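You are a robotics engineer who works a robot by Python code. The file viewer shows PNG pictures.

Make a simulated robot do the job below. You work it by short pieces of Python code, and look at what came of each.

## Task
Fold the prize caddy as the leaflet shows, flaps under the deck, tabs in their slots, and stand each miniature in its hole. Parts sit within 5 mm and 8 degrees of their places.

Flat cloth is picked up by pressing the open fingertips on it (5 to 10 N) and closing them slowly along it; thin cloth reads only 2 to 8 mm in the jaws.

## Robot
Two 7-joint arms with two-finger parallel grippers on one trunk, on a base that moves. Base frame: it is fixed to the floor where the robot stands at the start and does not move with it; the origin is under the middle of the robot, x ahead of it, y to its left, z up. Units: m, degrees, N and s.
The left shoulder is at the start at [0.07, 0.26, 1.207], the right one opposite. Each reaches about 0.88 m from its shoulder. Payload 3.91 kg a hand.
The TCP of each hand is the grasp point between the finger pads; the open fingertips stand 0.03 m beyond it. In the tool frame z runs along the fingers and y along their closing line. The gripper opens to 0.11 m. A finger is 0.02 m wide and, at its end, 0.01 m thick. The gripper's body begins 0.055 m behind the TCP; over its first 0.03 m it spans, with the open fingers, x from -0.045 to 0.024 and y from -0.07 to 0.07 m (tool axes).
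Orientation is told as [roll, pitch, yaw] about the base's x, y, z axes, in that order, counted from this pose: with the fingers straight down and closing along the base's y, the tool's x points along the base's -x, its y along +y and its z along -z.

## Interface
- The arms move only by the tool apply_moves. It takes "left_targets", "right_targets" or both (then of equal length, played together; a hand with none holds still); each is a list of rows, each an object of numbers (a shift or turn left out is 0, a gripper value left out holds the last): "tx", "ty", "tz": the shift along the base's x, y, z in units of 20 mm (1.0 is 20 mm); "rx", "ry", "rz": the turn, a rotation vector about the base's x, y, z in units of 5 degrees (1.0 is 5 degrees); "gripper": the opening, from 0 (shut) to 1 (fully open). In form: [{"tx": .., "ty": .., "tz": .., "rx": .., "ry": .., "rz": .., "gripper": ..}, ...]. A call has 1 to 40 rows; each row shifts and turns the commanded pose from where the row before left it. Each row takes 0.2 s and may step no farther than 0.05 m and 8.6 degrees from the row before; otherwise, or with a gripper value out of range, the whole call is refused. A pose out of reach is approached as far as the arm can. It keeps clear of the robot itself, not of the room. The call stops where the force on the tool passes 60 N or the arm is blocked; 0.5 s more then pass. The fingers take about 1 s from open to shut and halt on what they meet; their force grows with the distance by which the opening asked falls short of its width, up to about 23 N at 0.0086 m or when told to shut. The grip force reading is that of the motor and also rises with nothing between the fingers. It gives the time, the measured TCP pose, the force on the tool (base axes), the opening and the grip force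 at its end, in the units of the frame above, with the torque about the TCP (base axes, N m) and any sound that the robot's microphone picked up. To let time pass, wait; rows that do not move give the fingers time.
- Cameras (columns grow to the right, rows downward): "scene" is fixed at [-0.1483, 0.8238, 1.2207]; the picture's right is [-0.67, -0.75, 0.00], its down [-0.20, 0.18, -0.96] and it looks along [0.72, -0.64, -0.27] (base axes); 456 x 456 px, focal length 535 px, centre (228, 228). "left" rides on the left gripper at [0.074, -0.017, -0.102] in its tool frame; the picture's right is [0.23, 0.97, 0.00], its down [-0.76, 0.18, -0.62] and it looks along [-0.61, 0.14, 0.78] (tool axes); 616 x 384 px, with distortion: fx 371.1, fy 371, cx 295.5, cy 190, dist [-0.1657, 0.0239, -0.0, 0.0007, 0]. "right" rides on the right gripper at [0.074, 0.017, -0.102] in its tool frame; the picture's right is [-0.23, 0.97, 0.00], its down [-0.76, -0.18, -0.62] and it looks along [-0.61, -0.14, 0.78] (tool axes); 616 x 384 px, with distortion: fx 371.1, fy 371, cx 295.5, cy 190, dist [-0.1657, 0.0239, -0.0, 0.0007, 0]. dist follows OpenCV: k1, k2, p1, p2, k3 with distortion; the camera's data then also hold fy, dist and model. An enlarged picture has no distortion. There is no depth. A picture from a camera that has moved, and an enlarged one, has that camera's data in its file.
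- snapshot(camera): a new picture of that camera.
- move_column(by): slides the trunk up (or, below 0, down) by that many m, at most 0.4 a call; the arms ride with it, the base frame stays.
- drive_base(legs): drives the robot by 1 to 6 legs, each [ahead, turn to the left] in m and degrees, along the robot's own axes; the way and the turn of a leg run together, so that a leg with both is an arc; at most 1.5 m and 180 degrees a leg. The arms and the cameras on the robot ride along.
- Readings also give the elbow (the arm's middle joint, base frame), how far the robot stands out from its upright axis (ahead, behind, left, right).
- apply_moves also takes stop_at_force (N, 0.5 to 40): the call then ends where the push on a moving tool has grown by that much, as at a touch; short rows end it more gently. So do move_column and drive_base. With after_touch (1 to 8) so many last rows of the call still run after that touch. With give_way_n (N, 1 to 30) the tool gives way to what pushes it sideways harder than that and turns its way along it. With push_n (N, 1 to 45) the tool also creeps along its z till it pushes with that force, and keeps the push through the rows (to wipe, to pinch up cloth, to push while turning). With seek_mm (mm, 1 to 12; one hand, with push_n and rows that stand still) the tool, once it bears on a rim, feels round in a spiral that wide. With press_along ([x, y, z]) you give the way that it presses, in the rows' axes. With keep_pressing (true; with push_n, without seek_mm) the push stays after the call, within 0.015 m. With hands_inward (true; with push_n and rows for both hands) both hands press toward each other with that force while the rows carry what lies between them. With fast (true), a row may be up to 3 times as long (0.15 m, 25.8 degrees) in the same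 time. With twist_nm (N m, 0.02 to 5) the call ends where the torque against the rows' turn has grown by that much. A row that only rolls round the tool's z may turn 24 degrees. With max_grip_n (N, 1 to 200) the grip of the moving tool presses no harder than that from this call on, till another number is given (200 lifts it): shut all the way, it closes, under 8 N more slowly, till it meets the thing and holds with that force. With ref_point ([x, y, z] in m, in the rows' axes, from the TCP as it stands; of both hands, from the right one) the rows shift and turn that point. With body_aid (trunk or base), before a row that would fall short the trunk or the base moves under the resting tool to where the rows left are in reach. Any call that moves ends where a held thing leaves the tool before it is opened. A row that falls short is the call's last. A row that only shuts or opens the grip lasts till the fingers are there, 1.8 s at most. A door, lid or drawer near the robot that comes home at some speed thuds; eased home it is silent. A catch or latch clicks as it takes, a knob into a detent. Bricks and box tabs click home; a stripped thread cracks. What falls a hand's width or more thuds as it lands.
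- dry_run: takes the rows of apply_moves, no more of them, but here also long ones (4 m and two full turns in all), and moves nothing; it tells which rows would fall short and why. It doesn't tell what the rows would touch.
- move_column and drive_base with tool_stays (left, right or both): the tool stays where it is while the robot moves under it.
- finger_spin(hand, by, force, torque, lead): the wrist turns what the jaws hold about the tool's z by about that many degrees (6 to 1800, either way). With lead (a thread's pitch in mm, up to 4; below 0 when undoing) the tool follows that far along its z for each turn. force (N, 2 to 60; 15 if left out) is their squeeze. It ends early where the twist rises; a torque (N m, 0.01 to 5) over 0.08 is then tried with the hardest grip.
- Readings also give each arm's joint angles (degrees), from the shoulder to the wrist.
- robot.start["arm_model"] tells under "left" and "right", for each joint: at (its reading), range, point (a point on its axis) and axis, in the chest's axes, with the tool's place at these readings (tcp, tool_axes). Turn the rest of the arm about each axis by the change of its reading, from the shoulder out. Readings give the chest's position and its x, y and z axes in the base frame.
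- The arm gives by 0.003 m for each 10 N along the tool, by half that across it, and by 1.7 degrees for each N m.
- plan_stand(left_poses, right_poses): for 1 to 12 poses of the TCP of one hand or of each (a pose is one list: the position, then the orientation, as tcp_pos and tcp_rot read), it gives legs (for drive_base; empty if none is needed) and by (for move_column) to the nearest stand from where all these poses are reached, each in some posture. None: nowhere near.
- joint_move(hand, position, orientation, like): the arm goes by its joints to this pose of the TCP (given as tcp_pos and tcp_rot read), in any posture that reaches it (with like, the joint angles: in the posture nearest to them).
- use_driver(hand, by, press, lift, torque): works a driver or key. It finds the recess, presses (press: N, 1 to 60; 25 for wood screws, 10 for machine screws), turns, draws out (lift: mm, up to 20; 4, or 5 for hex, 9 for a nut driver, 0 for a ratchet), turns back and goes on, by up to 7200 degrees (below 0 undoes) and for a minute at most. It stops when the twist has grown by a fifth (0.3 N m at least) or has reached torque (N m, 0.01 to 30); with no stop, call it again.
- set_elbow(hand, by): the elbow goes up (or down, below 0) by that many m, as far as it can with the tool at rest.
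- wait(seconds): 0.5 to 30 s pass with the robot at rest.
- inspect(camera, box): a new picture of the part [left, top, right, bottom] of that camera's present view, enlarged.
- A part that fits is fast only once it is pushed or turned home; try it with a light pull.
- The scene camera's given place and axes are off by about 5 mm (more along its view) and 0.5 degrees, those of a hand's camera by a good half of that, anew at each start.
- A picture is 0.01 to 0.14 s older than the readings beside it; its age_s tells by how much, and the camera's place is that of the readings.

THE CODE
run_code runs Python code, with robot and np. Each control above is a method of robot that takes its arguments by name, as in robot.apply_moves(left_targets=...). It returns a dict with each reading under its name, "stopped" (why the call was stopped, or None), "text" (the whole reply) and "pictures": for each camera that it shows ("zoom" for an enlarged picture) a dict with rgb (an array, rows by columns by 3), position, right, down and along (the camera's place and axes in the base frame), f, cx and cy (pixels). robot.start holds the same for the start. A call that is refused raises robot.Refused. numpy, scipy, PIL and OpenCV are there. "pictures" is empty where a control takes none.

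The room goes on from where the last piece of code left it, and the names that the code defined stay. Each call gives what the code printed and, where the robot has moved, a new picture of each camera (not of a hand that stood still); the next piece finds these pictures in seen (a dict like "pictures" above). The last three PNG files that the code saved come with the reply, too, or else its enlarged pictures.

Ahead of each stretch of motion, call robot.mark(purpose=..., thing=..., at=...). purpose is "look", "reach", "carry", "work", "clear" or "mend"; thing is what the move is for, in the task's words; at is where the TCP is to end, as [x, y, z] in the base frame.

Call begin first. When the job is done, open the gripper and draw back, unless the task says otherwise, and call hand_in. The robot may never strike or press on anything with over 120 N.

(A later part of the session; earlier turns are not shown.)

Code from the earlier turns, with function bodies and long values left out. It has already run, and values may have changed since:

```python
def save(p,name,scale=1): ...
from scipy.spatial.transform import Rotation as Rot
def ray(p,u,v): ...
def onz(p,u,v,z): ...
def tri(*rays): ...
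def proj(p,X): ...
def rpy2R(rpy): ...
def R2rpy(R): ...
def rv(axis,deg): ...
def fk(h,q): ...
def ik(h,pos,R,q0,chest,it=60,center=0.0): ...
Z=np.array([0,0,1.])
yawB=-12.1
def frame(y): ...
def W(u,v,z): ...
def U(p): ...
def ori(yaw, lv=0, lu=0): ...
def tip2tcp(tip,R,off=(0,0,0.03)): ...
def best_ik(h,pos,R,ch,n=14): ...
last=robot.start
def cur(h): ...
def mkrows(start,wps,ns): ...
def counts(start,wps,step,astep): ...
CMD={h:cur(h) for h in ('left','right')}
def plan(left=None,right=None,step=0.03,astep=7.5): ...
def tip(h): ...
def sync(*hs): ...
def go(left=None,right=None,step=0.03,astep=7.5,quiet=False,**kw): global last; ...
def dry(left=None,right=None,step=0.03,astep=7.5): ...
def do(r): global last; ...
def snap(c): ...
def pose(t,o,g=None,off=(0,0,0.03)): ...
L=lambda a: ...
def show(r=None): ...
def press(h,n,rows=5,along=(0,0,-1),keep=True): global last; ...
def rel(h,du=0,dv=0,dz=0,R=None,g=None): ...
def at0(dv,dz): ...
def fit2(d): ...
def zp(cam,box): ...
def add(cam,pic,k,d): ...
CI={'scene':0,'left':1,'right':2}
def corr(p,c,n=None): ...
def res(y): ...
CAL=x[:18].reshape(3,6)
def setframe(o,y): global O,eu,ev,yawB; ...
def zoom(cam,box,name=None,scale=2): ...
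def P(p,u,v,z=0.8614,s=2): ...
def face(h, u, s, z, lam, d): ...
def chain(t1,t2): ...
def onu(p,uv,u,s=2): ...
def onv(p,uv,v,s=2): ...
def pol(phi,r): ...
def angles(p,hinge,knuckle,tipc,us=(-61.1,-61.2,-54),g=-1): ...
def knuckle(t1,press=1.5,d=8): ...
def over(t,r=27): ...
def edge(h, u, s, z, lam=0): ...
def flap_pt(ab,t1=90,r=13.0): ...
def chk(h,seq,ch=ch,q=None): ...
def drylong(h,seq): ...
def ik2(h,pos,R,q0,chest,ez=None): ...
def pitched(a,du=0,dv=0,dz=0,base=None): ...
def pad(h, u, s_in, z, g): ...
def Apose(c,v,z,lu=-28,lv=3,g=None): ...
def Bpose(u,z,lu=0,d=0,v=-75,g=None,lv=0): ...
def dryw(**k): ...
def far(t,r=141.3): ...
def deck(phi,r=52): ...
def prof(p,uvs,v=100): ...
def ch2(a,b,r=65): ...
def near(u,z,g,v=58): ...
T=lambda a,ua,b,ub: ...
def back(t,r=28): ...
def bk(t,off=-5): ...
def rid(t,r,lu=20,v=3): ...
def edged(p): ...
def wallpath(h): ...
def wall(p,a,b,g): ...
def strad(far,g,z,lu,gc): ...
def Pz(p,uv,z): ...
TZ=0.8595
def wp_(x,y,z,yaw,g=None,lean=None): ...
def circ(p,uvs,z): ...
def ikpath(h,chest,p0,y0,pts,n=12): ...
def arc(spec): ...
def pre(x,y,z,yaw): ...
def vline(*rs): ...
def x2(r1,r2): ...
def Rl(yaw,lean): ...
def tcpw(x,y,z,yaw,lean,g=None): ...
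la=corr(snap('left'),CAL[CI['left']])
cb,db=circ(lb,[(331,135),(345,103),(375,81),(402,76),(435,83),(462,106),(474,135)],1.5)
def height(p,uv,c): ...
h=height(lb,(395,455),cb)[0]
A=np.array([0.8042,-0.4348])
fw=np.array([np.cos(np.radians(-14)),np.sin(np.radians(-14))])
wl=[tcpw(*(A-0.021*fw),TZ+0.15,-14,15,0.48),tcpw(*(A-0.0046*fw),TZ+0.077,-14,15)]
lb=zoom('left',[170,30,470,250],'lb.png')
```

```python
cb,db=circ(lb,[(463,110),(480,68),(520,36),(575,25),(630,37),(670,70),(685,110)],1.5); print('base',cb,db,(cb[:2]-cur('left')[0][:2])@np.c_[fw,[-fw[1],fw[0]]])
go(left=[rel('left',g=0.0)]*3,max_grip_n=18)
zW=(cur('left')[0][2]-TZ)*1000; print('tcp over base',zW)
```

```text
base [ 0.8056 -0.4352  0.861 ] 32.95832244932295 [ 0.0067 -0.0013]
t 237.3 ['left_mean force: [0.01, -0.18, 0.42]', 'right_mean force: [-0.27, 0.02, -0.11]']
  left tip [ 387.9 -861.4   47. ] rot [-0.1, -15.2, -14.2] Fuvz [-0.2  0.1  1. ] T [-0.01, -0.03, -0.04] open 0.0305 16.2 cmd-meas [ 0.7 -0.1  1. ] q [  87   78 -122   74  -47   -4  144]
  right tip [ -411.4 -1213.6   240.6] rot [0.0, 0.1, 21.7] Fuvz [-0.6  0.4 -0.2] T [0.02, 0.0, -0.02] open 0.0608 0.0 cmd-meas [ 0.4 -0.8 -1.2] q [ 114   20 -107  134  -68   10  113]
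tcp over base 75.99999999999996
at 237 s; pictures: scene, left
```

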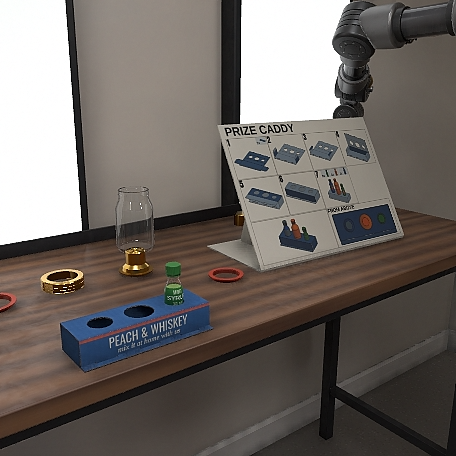

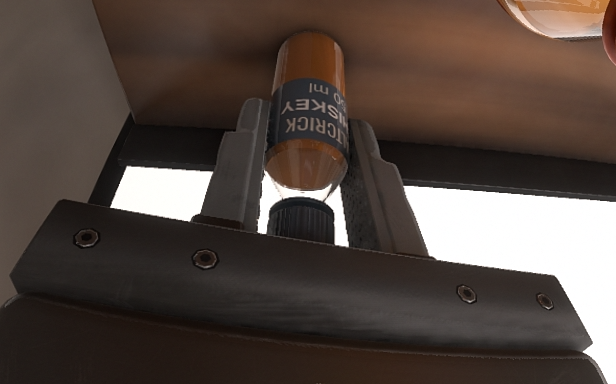

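```python
b=np.array(last['robot x, y, heading'][:2]); hd=last['robot x, y, heading'][2]
tp=b+(rv(Z,hd)@np.array([0.415,0.17,0]))[:2]
wl=[rel('left',dz=10),rel('left',dz=60,du=-3,dv=-4),tcpw(0.75,-0.48,TZ+0.21,-32,15),tcpw(0.55,-0.61,TZ+0.245,-95,15),tcpw(*tp,TZ+0.255,hd-88,15)]
dry(left=wl,step=0.04,astep=8.2)
```

```text
22 rows: every row is in reach
at 237 s; pictures: scene
```

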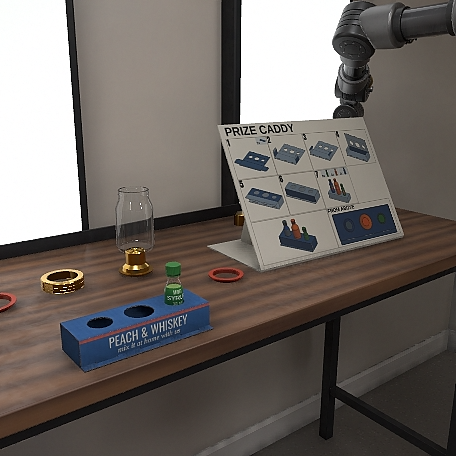

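```python
robot.mark(purpose='carry',thing='whiskey miniature',at=L(W(-30,63,78)))
go(left=wl,step=0.04,astep=8.2)
if not last['stopped'] and last['left_opening']>0.028:
    robot.mark(purpose='reach',thing='nectar miniature',at=[0.72,-0.379,0.95])
    r=do(robot.drive_base(legs=[[0,120]]))
    print(tip('left'),tip('right'))
```

```text
t 242.2 []
  left tip [ -123.  -1111.6   227. ] rot [0.1, -15.2, -156.3] Fuvz [-0.7  0.1  0.4] T [-0.02, 0.0, -0.01] open 0.0305 15.7 cmd-meas [-1.1 -1.5 -1. ] q [ 105   38 -103  131  -64    5   96]
  right tip [ -411.3 -1213.7   240.5] rot [0.0, 0.1, 21.7] Fuvz [ 0.8  0.3 -0.8] T [0.0, -0.03, 0.0] open 0.0608 0.1 cmd-meas [ 0.3 -0.7 -1.1] q [ 113   20 -107  134  -68   10  113]
t 247.6 []
  left tip [-349.7 -378.1  226.9] rot [0.1, -15.1, -36.8] Fuvz [ 0.8  0.5 -0.9] T [-0.01, 0.03, 0.0] open 0.0305 16.5 cmd-meas [ 0.  0. -0.] q [ 104   38 -103  131  -64    4   96]
  right tip [-120.4 -579.7  239.4] rot [0.0, 0.1, 141.0] Fuvz [ 0.7 -0.4  0.4] T [0.0, 0.02, 0.02] open 0.0608 0.1 cmd-meas [ 0.  0. -0.] q [ 113   20 -107  134  -68    9  113]
[-0.0274, -0.3227, 51.4] [-0.0264, -0.3213, 1.3405] [0.483, 0.284, 0.541, 0.438]
[0.1082 0.1029 1.0864] [ 0.3213 -0.1156  1.0989]
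at 248 s; pictures: scene, right, left
```

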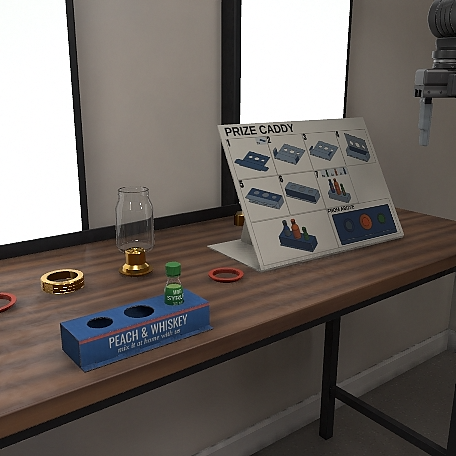

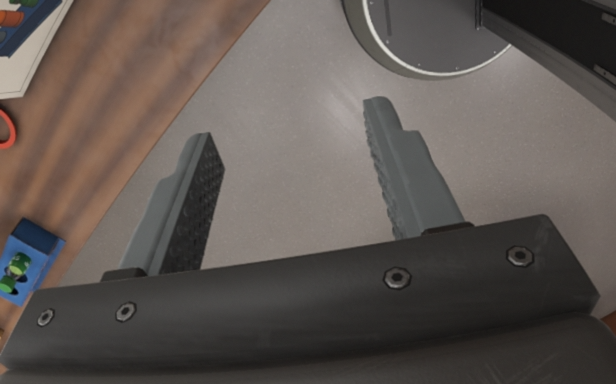

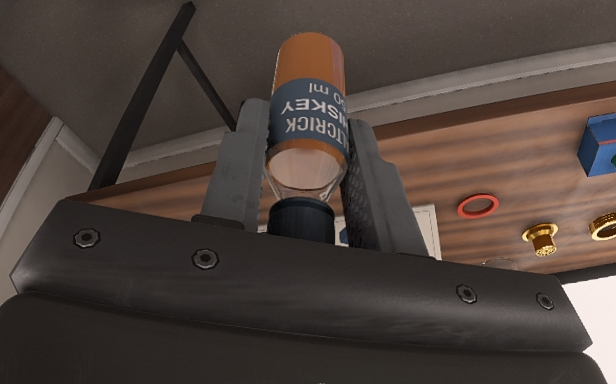

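```python
sc=corr(seen['scene'],CAL[CI['scene']]); print('leaflet corner',onz(sc,363,118,1.13),onz(sc,403,238,TZ), x2(ray(sc,363,118),(np.array([0.668,0.124,1.13]),np.array([0.464-0.533,-0.265-0.135,0]))))
N=np.array([0.7205,-0.379]); S=np.array([0.22,-0.43])
wr=arc([(0.35,50,0.30,122),(0.38,22,0.315,102),(0.44,2,0.30,90)])+[wp_(N[0]-0.005,N[1]-0.035,TZ+0.19,86),wp_(*N,TZ+0.14,86),wp_(*N,TZ+0.058,86)]
dry(right=wr,step=0.04)
dry(right=wr+[wp_(*N,TZ+0.1,86)]+arc([(0.44,-2,0.22,88),(0.335,10,0.28,100),(0.33,40,0.28,120),(0.335,68,0.25,138)]),step=0.045)
```

```text
leaflet corner [ 0.5615 -0.2075  1.13  ] [ 0.472  -0.2692  0.8595] (array([ 0.6009, -0.2649,  1.1251]), array([ 0.6009, -0.2649,  1.13  ]))
22 rows: right hand would fall short: row 11, 12, 13 (row 11: joint 3, 5 at its end (1 is at the shoulder); short by 0.02 m and 2.0 degrees; another posture of the arm reaches the last pose; with body_aid the robot looks for a place from which the rows are in reach)
36 rows: right hand would fall short: row 10, 11, 12 (row 10: joint 3, 5 at its end (1 is at the shoulder); short by 0.019 m and 1.0 degrees; another posture of the arm reaches the last pose; with body_aid the robot looks for a place from which the rows are in reach)
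at 248 s; pictures: scene
```

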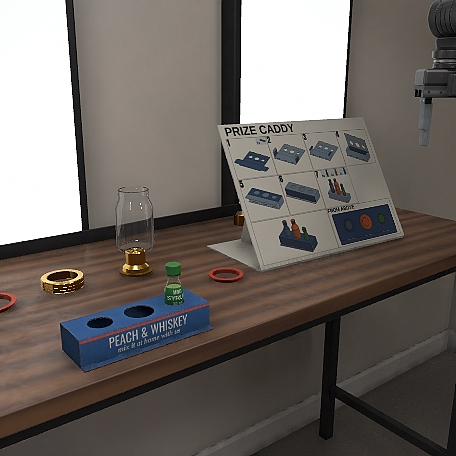

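```python
wr=arc([(0.325,48,0.245,122),(0.32,24,0.25,105),(0.36,4,0.235,92)])+[wp_(N[0]-0.015,N[1]-0.045,TZ+0.18,86),wp_(*N,TZ+0.14,86),wp_(*N,TZ+0.058,86)]
dry(right=wr,step=0.04)
back_=[wp_(*N,TZ+0.1,86)]+arc([(0.42,-3,0.2,88),(0.325,8,0.25,98),(0.32,28,0.27,112),(0.325,50,0.26,126),(0.335,68,0.25,138)])
dry(right=wr+back_,step=0.045)
```

```text
21 rows: right hand would fall short: row 11, 12 (row 11: joint 3, 5 at its end (1 is at the shoulder); short by 0.017 m and 2.0 degrees; another posture of the arm reaches the last pose; with body_aid the robot looks for a place from which the rows are in reach)
35 rows: right hand would fall short: row 9, 10, 23 (row 9: joint 3, 5 at its end (1 is at the shoulder); short by 0.005 m and 0.0 degrees; another posture of the arm reaches the last pose; with body_aid the robot looks for a place from which the rows are in reach)
at 248 s; pictures: scene
```

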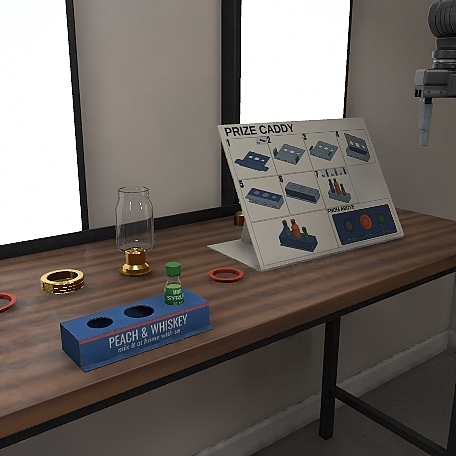

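```python
wr=arc([(0.325,48,0.24,122),(0.32,26,0.235,105),(0.37,9,0.19,92)])+[wp_(N[0]-0.012,N[1]-0.02,TZ+0.165,86),wp_(*N,TZ+0.135,86),wp_(*N,TZ+0.058,86)]
dry(right=wr,step=0.04)
back_=[wp_(*N,TZ+0.1,86)]+arc([(0.42,3,0.165,88),(0.33,11,0.21,98),(0.315,29,0.25,112),(0.325,50,0.255,126),(0.335,68,0.25,138)])
dry(right=wr+back_,step=0.045)
```

```text
19 rows: every row is in reach
32 rows: every row is in reach
at 248 s; pictures: scene
```

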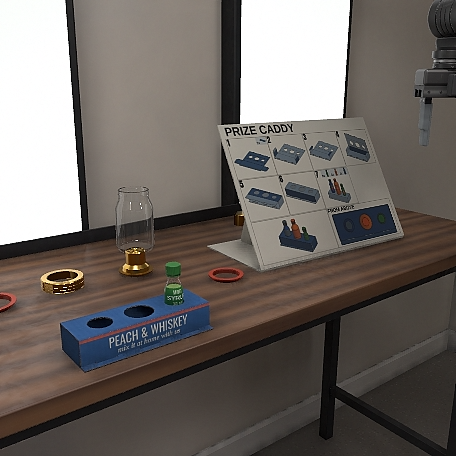

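```python
from scipy.spatial import cKDTree
from scipy.spatial.transform import Slerp
qa,qb,qc,qd=map(np.array,[(0.533,0.135,0.86),(0.468,-0.272,0.86),(0.668,0.124,1.13),(0.601,-0.282,1.13)])
LP=cKDTree([(qa*(1-s)+qb*s)*(1-t)+(qc*(1-s)+qd*s)*t for s in np.linspace(0,1,80) for t in np.linspace(0,1,60)])
def grid(x,y,z): return np.array(np.meshgrid(np.linspace(*x,5),np.linspace(*y,7),np.linspace(*z,7))).reshape(3,-1).T/1000
GP=np.r_[grid((-10,10),(-47,47),(-55,30)),grid((-45,24),(-70,70),(-110,-55)),grid((55,105),(-5,40),(-135,-88))]
def clear(start,wps,extra=None):
    out=[];p,R=start;G_=GP if extra is None else np.r_[GP,extra]
    for w in wps:
        sl=Slerp([0,1],Rot.from_matrix([R,w[1]]))
        out.append(round(1000*min(LP.query(p+(w[0]-p)*t+G_@sl(t).as_matrix().T)[0].min() for t in np.linspace(0,1,10)))); p,R=w[0],w[1]
    return out
c1=clear(CMD['right'],wr); print(c1,clear(wr[-1][:2],back_,grid((-15,15),(-15,15),(0,88))))
if min(c1)>=20:
    go(right=wr[:4],step=0.035)
    ra=corr(snap('right'),CAL[CI['right']]); rb=zoom('right',[150,0,450,187],'rb.png')
```

```text
[107, 26, 12, 45, 71, 71] [77, 63, 40, 25, 43, 115]
at 248 s; pictures: none, as the robot has not moved
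```

```python
for spec in ([(0.32,48,0.245,128),(0.312,27,0.245,116),(0.325,8,0.205,104),(0.42,3,0.17,90)],[(0.32,48,0.245,128),(0.305,27,0.24,116),(0.315,8,0.19,104),(0.42,3,0.165,90)]):
    wr=arc(spec)+[wp_(N[0]-0.008,N[1]-0.012,TZ+0.16,86),wp_(*N,TZ+0.135,86),wp_(*N,TZ+0.058,86)]
    print(clear(CMD['right'],wr)); dry(right=wr,step=0.035)
```

```text
[114, 40, 30, 47, 69, 71, 71]
23 rows: right hand would fall short: row 12 (row 12: joint 3, 5 at its end (1 is at the shoulder); short by 0.005 m and 1.0 degrees; another posture of the arm reaches the last pose; with body_aid the robot looks for a place from which the rows are in reach)
[114, 43, 34, 45, 69, 71, 71]
23 rows: every row is in reach
at 248 s; pictures: scene
```

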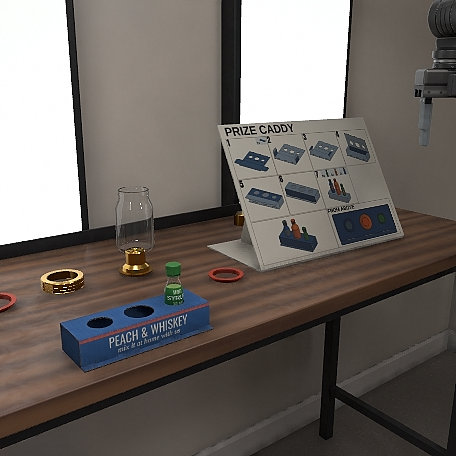

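```python
go(right=wr[:5],step=0.035)
print(tip('right'))
rb=zoom('right',[150,0,450,187],'rb.png')
```

```text
t 251.9 []
  left tip [-349.5 -378.2  226.9] rot [0.3, -15.1, -36.8] Fuvz [-0.5  0.1 -0.8] T [-0.02, -0.03, 0.02] open 0.0305 16.1 cmd-meas [-0.1  0.2 -0. ] q [ 104   38 -103  131  -64    5   96]
  right tip [ 291.6 -824.   159.7] rot [-0.1, 0.2, 86.0] Fuvz [ 0.6 -0.6 -0.4] T [0.01, 0.01, 0.01] open 0.0608 0.0 cmd-meas [-0.9 -0.4  0.3] q [ 118   75 -134   90  -74    7   68]
[ 0.7134 -0.3908  1.0192]
at 252 s; pictures: scene, right, rb.png
```

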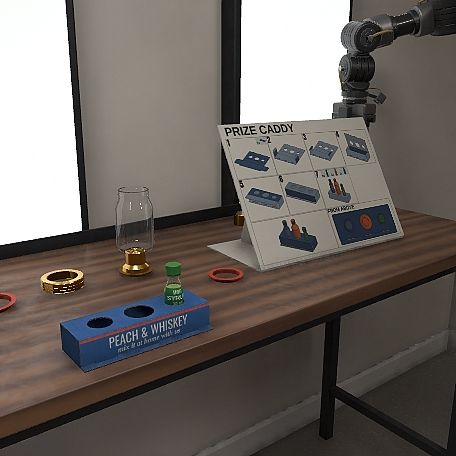

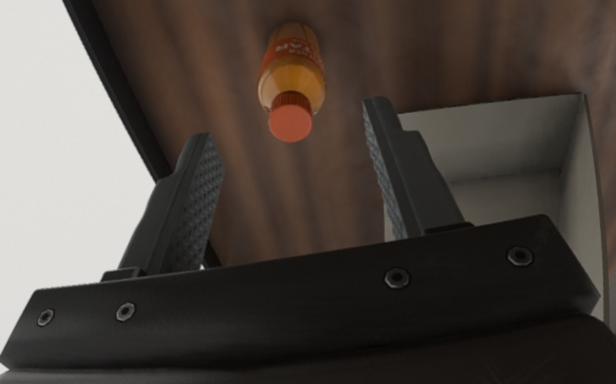

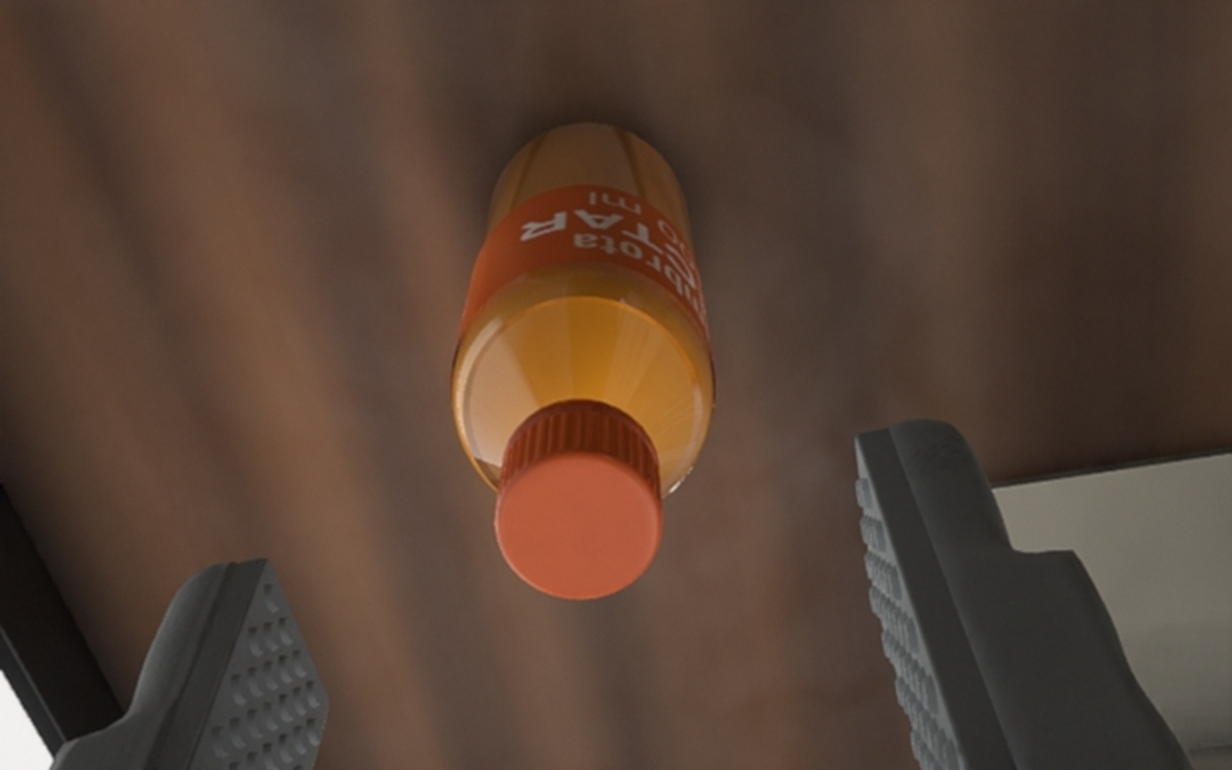

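```python
cb,db=circ(rb,[(490,205),(505,165),(545,131),(590,122),(635,135),(672,170),(688,210)],1.5); print('base',cb,db,height(rb,(579,524),cb))
for z in (124,128,132): print(z,circ(rb,[(495,520),(663,522),(579,451),(579,600)],z))
c,_=circ(rb,[(495,520),(663,522),(579,451),(579,600)],128)
if np.linalg.norm(c[:2]-N)<0.006:
    N=c[:2]
    go(right=[wp_(N[0]-0.0005,N[1],TZ+0.135,86),wp_(N[0]-0.0005,N[1],TZ+0.060,86)],step=0.025)
    print(tip('right'))
    rb=zoom('right',[150,20,450,250],'rb.png')
```

```text
base [ 0.7187 -0.3769  0.861 ] 40.248837110504645 (np.float64(125.0), array([-0.1,  0. ]))
124 (array([ 0.7189, -0.3758,  0.9835]), np.float64(22.136980915274453))
128 (array([ 0.7182, -0.3778,  0.9875]), np.float64(21.60653856399549))
132 (array([ 0.7176, -0.3798,  0.9915]), np.float64(21.076096212679584))
t 253.4 []
  left tip [-349.1 -378.   226.8] rot [0.2, -15.1, -36.8] Fuvz [-0.5 -0.2 -0.7] T [0.0, 0.01, 0.02] open 0.0305 16.6 cmd-meas [-0.5 -0.1  0.1] q [ 105   38 -103  131  -64    5   96]
  right tip [ 295.5 -811.2   59.8] rot [0.0, 0.2, 86.0] Fuvz [ 0.4  0.1 -0.2] T [0.01, 0.03, -0.01] open 0.0608 0.1 cmd-meas [-0.6  0.4  0.2] q [  92   71 -122   82  -61    4   67]
[ 0.7183 -0.3783  0.9193]
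at 253 s; pictures: scene, right, rb.png
```

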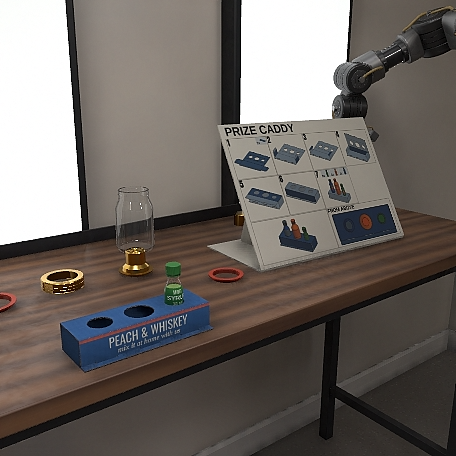

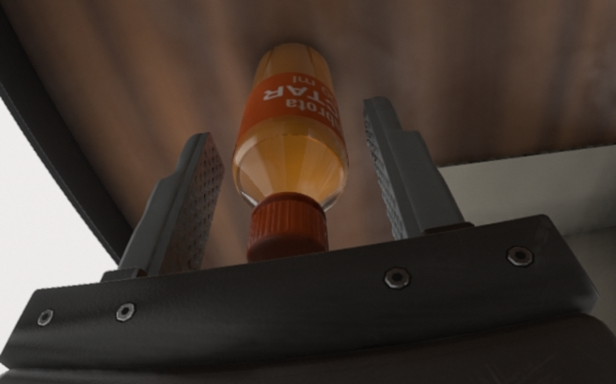

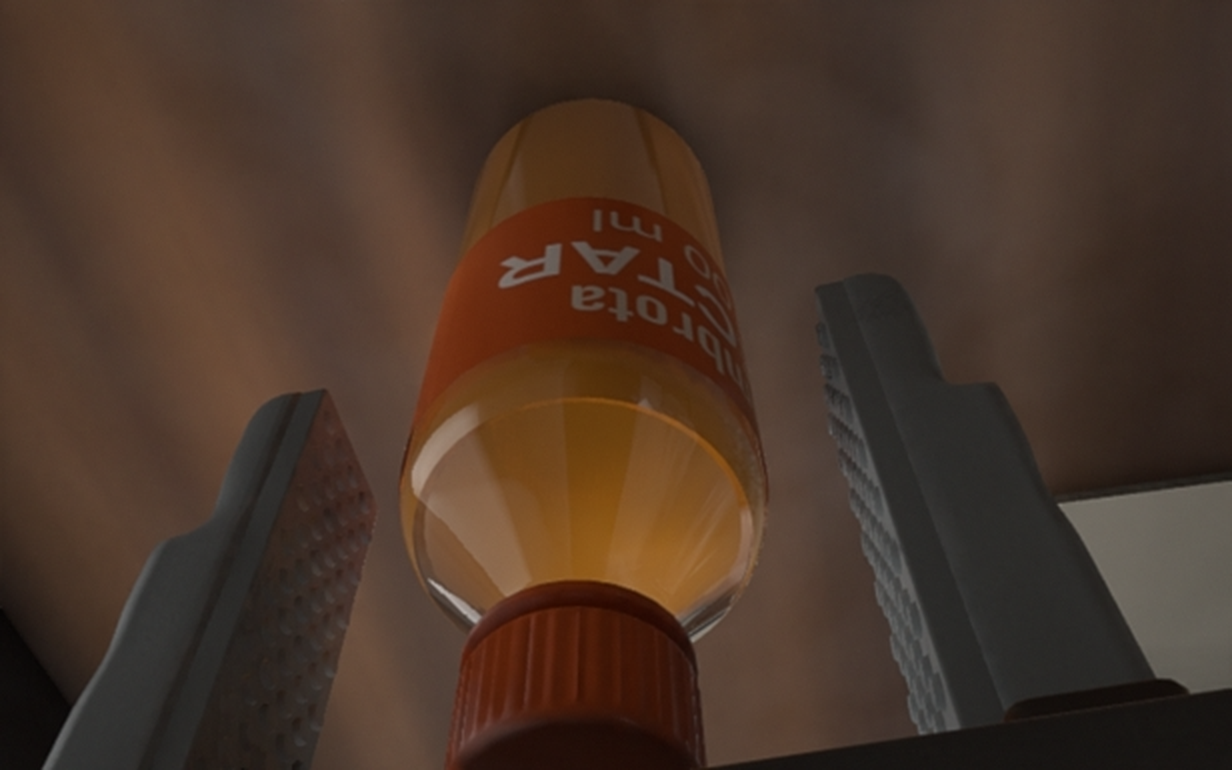

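```python
go(right=[rel('right',g=0.0)]*2,max_grip_n=21)
zN=(tip('right')[2]-TZ)*1000; print(zN)
back_=[rel('right',dz=10),rel('right',dz=50,du=-5,dv=-3)]+arc([(0.42,3,0.16,90),(0.315,8,0.19,104),(0.305,27,0.24,116),(0.32,48,0.25,128),(0.335,68,0.25,138)])
print(clear(CMD['right'],back_,grid((-15,15),(-15,15),(0,90)))); dry(right=back_,step=0.035)
```

```text
t 254.9 ['left_mean force: [-0.02, -0.13, -0.48]', 'right_mean force: [0.09, 0.15, 0.1]']
  left tip [-350.3 -377.3  225.1] rot [0.3, -15.1, -36.8] Fuvz [-0.2 -0.4 -0.8] T [0.01, 0.0, -0.02] open 0.0305 16.8 cmd-meas [ 0.7 -0.8  1.8] q [ 105   38 -103  131  -64    5   96]
  right tip [ 295.7 -811.4   60.2] rot [0.0, 0.2, 86.0] Fuvz [0.5 0.5 0.2] T [0.0, 0.01, 0.01] open 0.0394 23.6 cmd-meas [-0.8  0.6 -0.2] q [  92   71 -122   82  -61    4   67]
60.20018277026629
[86, 69, 63, 45, 34, 43, 106]
22 rows: every row is in reach
at 255 s; pictures: scene, right
```

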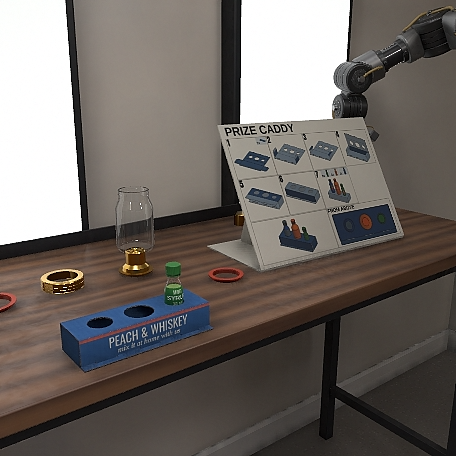

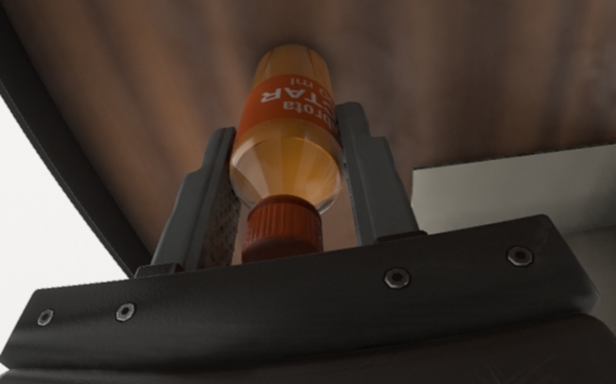

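```python
robot.mark(purpose='carry',thing='nectar miniature',at=L(W(-30,-2,92)))
go(right=back_,step=0.035)
if not last['stopped'] and last['right_opening']>0.036:
    r=do(robot.drive_base(legs=[[0,34.3],[0.525,0],[0,-56]]))
    print(tip('left'),tip('right'))
    s3=zoom('scene',[55,240,220,380],'s3.png')
```

```text
t 259.9 []
  left tip [-349.7 -377.3  226.5] rot [0.3, -15.1, -36.8] Fuvz [ 0.6 -0.4 -1.6] T [0.02, 0.02, -0.02] open 0.0305 16.4 cmd-meas [ 0.1 -0.8  0.4] q [ 104   38 -103  131  -64    4   96]
  right tip [ -94.7 -579.9  251.8] rot [-0.1, -0.3, 137.8] Fuvz [-0.8  0.1 -0.8] T [0.04, 0.02, 0.0] open 0.0394 22.7 cmd-meas [-1.4 -1.5 -1.8] q [ 122   22 -118  133  -59   11  111]
t 267.3 []
  left tip [-203.9   82.2  226.7] rot [0.2, -15.1, -58.2] Fuvz [0.6 0.  0.3] T [0.0, -0.02, 0.01] open 0.0305 16.6 cmd-meas [-0.  0. -0.] q [ 104   38 -103  131  -64    4   96]
  right tip [ -40.4 -199.   251.5] rot [-0.1, 0.2, 116.5] Fuvz [-0.1 -0.1 -1.4] T [0.01, 0.02, 0.0] open 0.0394 22.1 cmd-meas [0. 0. 0.] q [ 122   21 -118  133  -60   11  111]
[0.0098, 0.2047, 29.9] [0.0082, 0.2056, 1.3402] [0.471, 0.284, 0.541, 0.448]
[0.2888 0.5507 1.0862] [0.4303 0.2578 1.111 ]
at 267 s; pictures: scene, right, left, s3.png
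```

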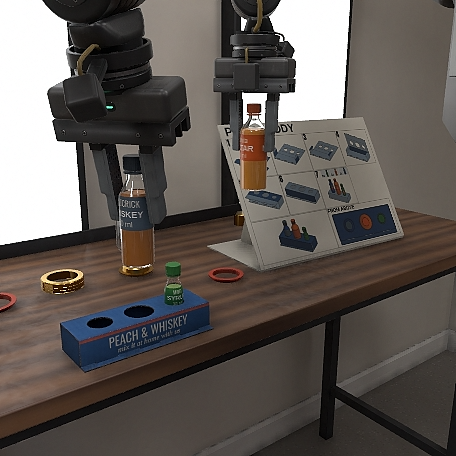

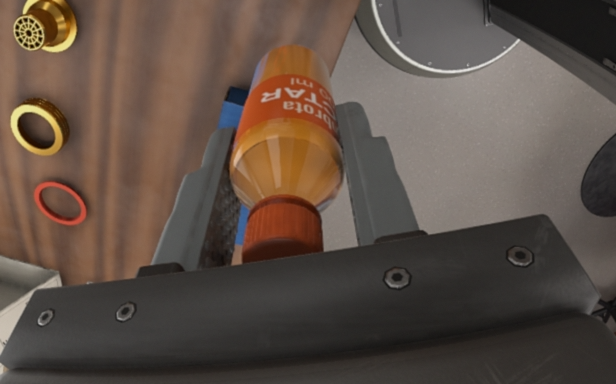

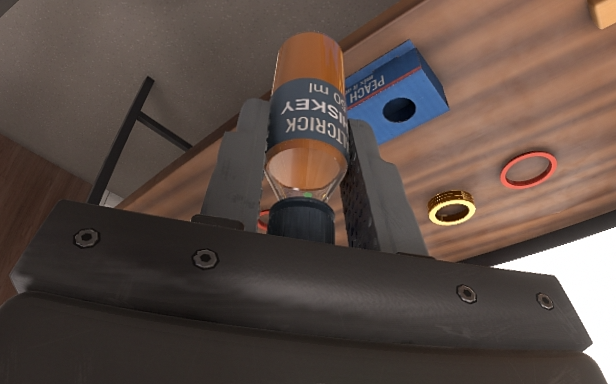

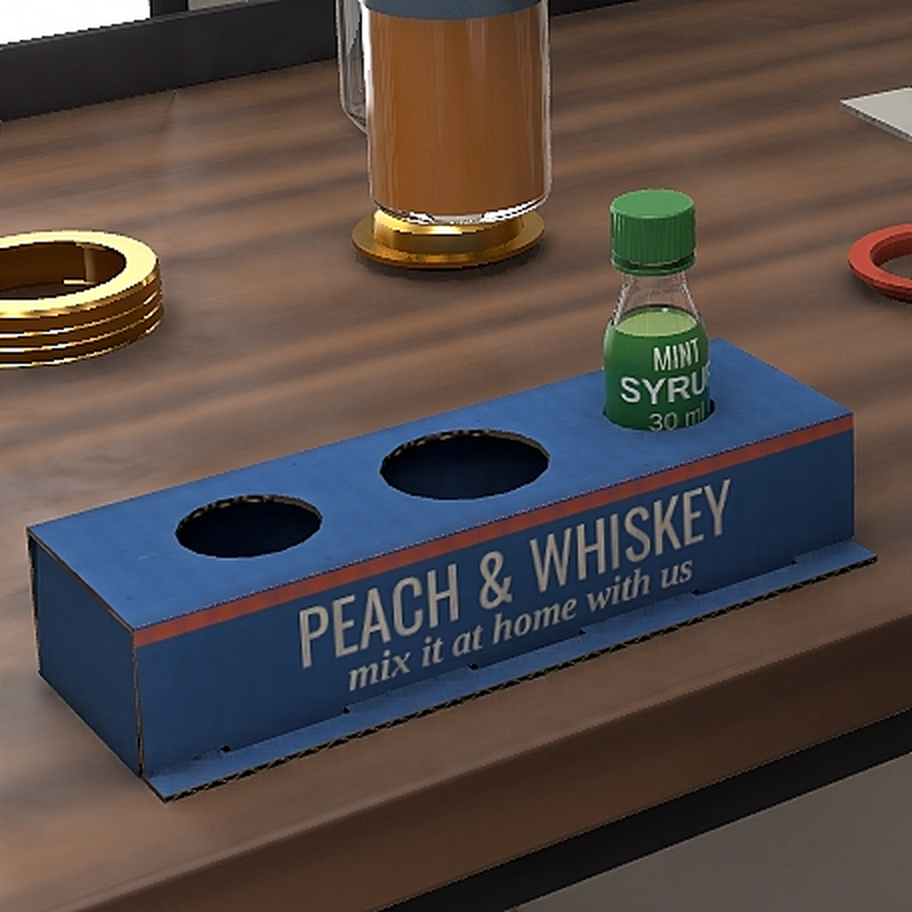

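```python
wl=[tcpw(*W(-50,66,160),yawB-87,15.1),tcpw(*W(-31.3,63,124),yawB-90,15.1)]
robot.mark(purpose='carry',thing='whiskey miniature',at=L(W(-31,63,78)))
a,_=plan(left=wl+[tcpw(*W(-31.3,63,77),yawB-90,15.1)]); t_=robot.dry_run(**a)['text']; print(t_)
if 'every row' in t_:
    go(left=wl,step=0.025)
    lb=zoom('left',[220,0,400,112],'lb.png')
    s3=zoom('scene',[65,275,135,345],'s3.png')
```

```text
every row is in reach
t 269.9 []
  left tip [-31.9  53.8  93.8] rot [0.3, -15.1, -94.6] Fuvz [0.8 0.1 0.2] T [0.02, -0.01, -0.03] open 0.0305 16.3 cmd-meas [0.7 1.4 1.2] q [  91    8 -115   77  -57   18   37]
  right tip [ -40.  -199.3  251.4] rot [-0.1, 0.1, 116.5] Fuvz [-0.3  0.3 -0.8] T [0.0, 0.0, -0.02] open 0.0394 23.1 cmd-meas [-0.4  0.4  0.1] q [ 122   21 -118  133  -60   11  111]
at 270 s; pictures: scene, left, lb.png, s3.png
```

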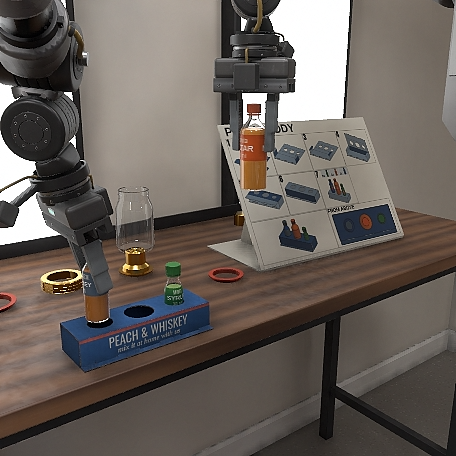

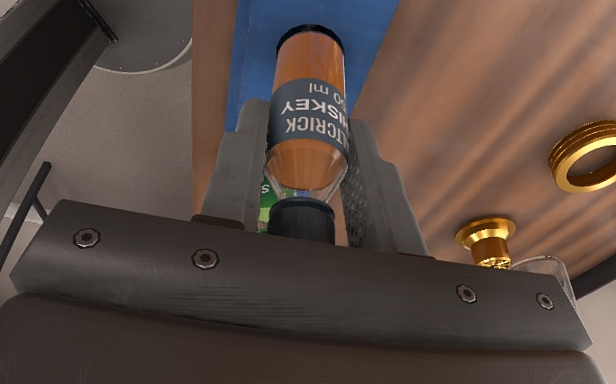

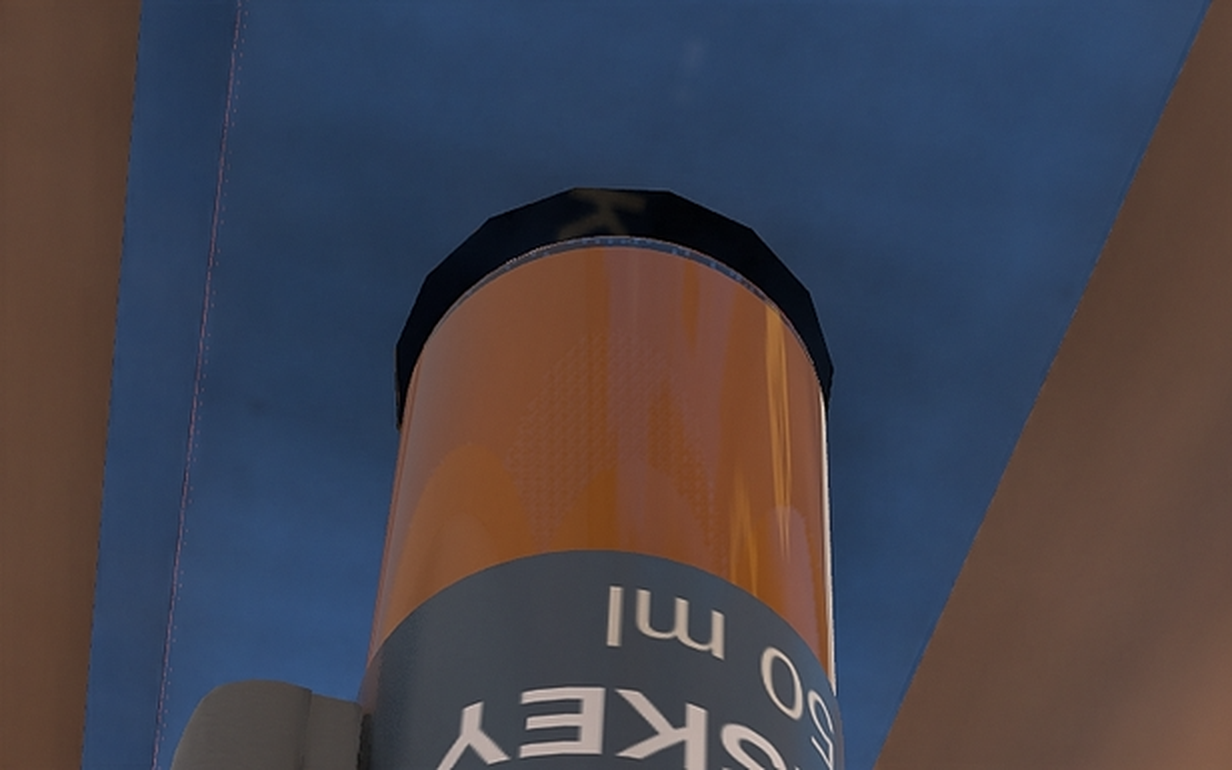

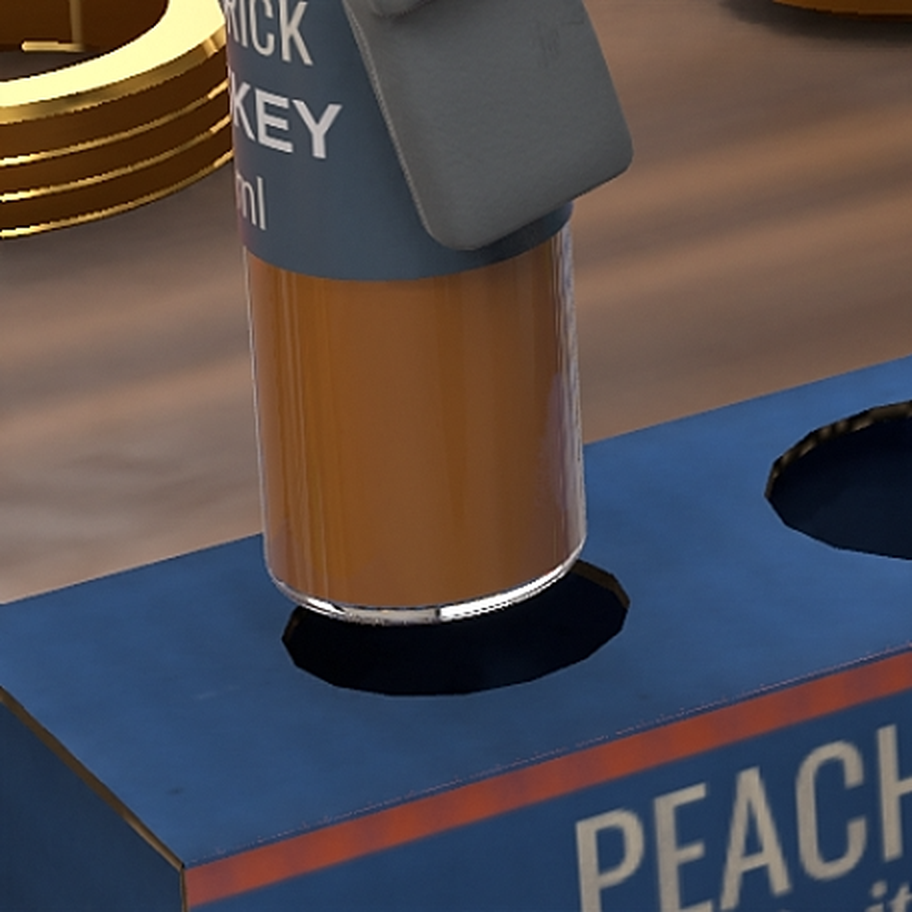

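```python
go(left=[rel('left',dv=-2.8,dz=-5)],step=0.003)
lb=zoom('left',[220,0,400,112],'lb.png')
s3=zoom('scene',[65,275,135,345],'s3.png')
```

```text
t 270.5 []
  left tip [-31.3  53.1  91. ] rot [0.2, -15.1, -94.5] Fuvz [-0.1 -1.1  0. ] T [0.0, 0.01, 0.01] open 0.0305 16.8 cmd-meas [ 0.1 -0.8 -1. ] q [  90    8 -115   76  -57   18   38]
  right tip [ -40.  -199.3  251.4] rot [-0.1, 0.1, 116.5] Fuvz [ 0.5  0.7 -1.6] T [-0.02, -0.04, 0.0] open 0.0394 22.4 cmd-meas [-0.4  0.4  0.1] q [ 122   21 -118  133  -60   11  111]
at 271 s; pictures: scene, left, lb.png, s3.png
```

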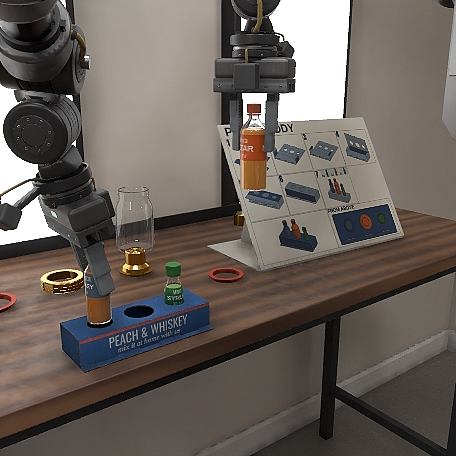

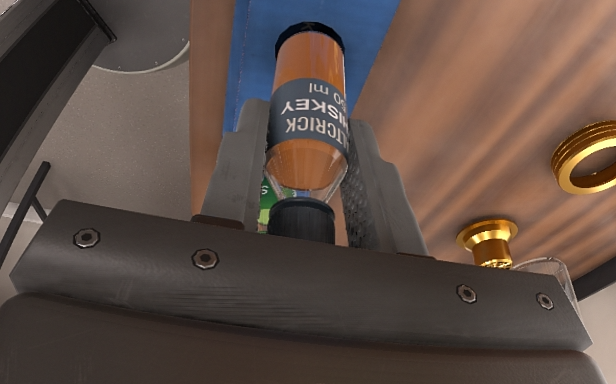

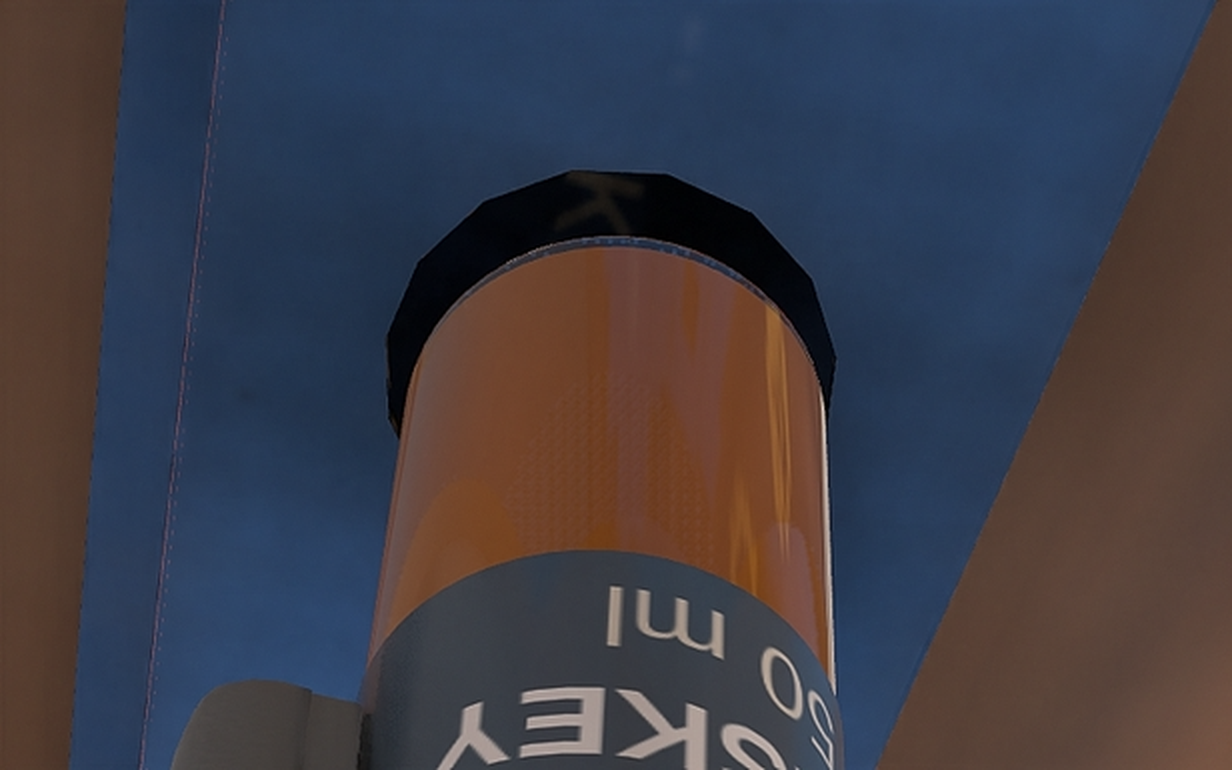

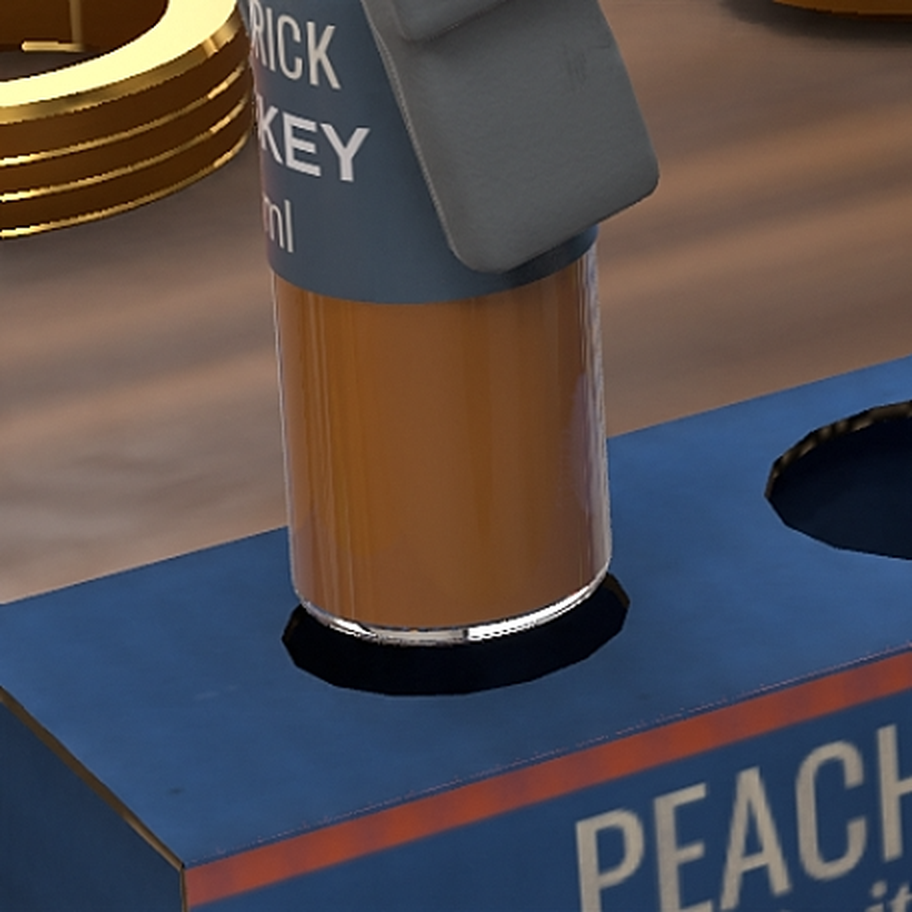

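```python
go(left=[rel('left',dz=z,du=-0.3) for z in (-6,-37,-40,-42,-44,-46)],step=0.006,stop_at_force=3)
s3=zoom('scene',[65,275,135,345],'s3.png')
```

```text
t 273.3 ["stopped in row 11 (left hand): the force on the tool changed by as much as was asked; the commanded pose now lies on the row's line, as far along as the tool got"]
  left tip [-31.7  52.2  48.9] rot [0.2, -15.2, -94.5] Fuvz [-0.2  0.5  0.8] T [-0.02, 0.06, 0.0] open 0.0305 16.4 cmd-meas [ 0.  0. -0.] q [  86    6 -116   72  -55   17   35]
  right tip [ -40.1 -199.2  251.3] rot [-0.1, 0.1, 116.5] Fuvz [ 0.5 -0.2 -1.1] T [0.01, -0.01, -0.03] open 0.0394 23.6 cmd-meas [-0.3  0.3  0.2] q [ 121   21 -118  133  -60   11  111]
at 273 s; pictures: scene, left, s3.png
```

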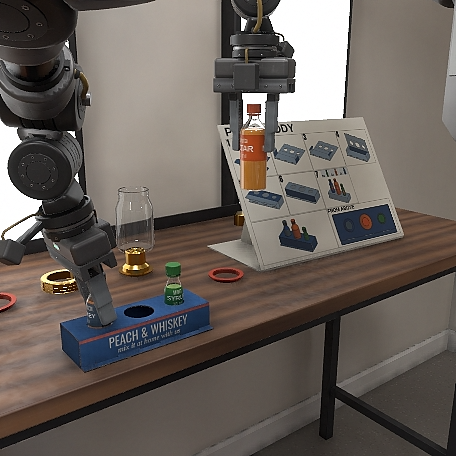

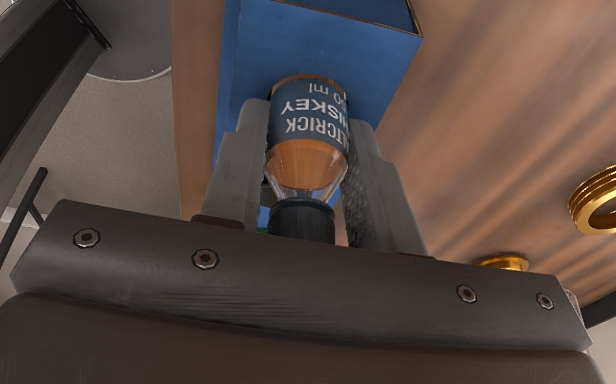

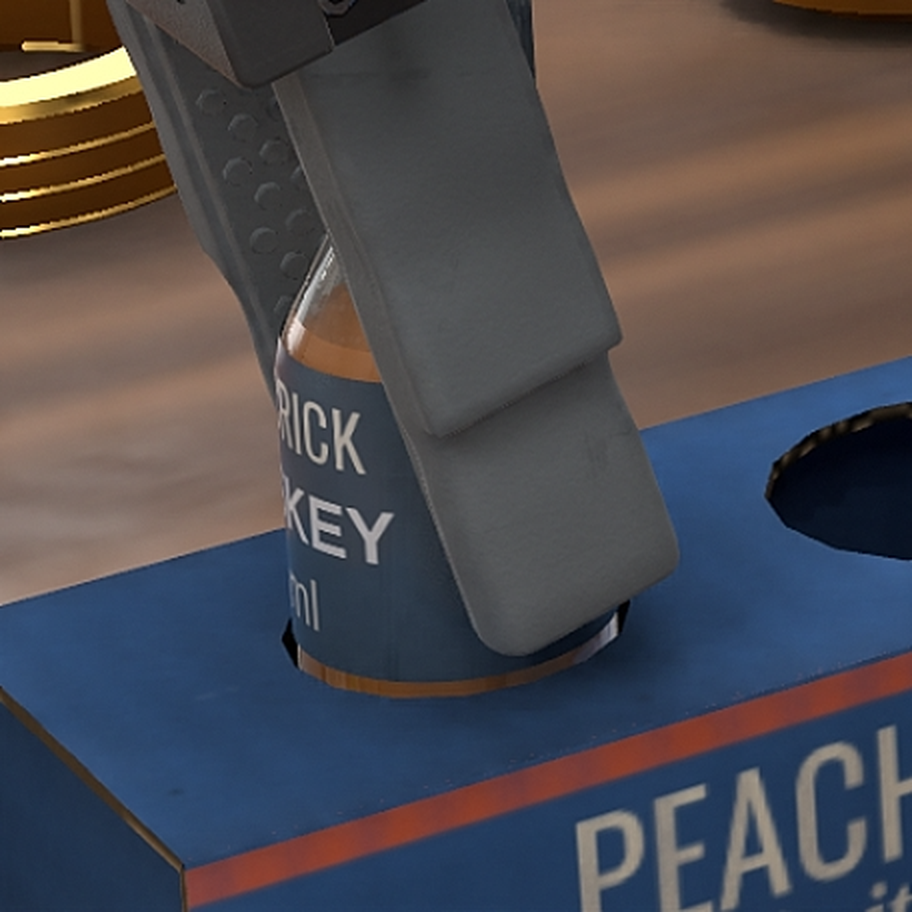

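```python
wl1=[rel('left',g=0.55),rel('left',dz=8,dv=2,g=0.55),rel('left',dz=70,dv=28,g=0.55)]
wl2=[tcpw(*W(-60,160,200),yawB-86,15),tcpw(*W(-85,185,225),yawB-80,12),tcpw(*W(-85,185,225),yawB-80,12)]
wr2=[pose((-32,-50,195),(97,0,0)),pose((-30.5,-3,172),(90,0,0)),pose((-30.5,-2,107),(90,0,0))]
robot.mark(purpose='clear',thing='whiskey miniature',at=L(wl2[-1][0]))
go(left=wl1,step=0.03,max_grip_n=200)
a,_=plan(left=wl2,right=wr2); t_=robot.dry_run(**a)['text']; print(t_)
if 'every row' in t_ and last['left_opening']>0.05:
    robot.mark(purpose='carry',thing='nectar miniature',at=L(W(-30.5,-2,92)))
    go(left=wl2,right=wr2,step=0.027)
    rb=zoom('right',[200,0,390,118],'rb.png')
    s3=zoom('scene',[103,265,173,335],'s3.png')
```

```text
t 275.2 []
  left tip [-31.4  79.5 119.4] rot [0.3, -15.2, -94.5] Fuvz [-0.5  0.4  0.3] T [0.07, -0.01, 0.0] open 0.0606 0.0 cmd-meas [-0.2  0.7 -0.5] q [  93   10 -114   76  -60   21   35]
  right tip [ -40.1 -199.3  251.4] rot [-0.1, 0.1, 116.5] Fuvz [ 0.2 -1.  -1. ] T [0.05, 0.02, 0.03] open 0.0394 22.7 cmd-meas [-0.3  0.4  0.1] q [ 121   21 -118  133  -60   11  111]
every row is in reach
t 278.6 []
  left tip [-85.1 179.4 196.5] rot [-0.2, -12.1, -84.4] Fuvz [ 1.6 -0.3  0.3] T [0.01, 0.0, 0.0] open 0.0606 0.0 cmd-meas [ 1.1 -0.6 -0.8] q [ 103   25 -113   86  -65   22   39]
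  right tip [-32.3  -2.2 104.4] rot [0.0, -0.2, 85.8] Fuvz [-0.7  0.2 -0.9] T [0.03, 0.0, 0.0] open 0.0394 22.9 cmd-meas [1.8 0.3 2.6] q [  99   -5 -124   85  -56   11  125]
at 279 s; pictures: scene, right, left, rb.png, s3.png
```

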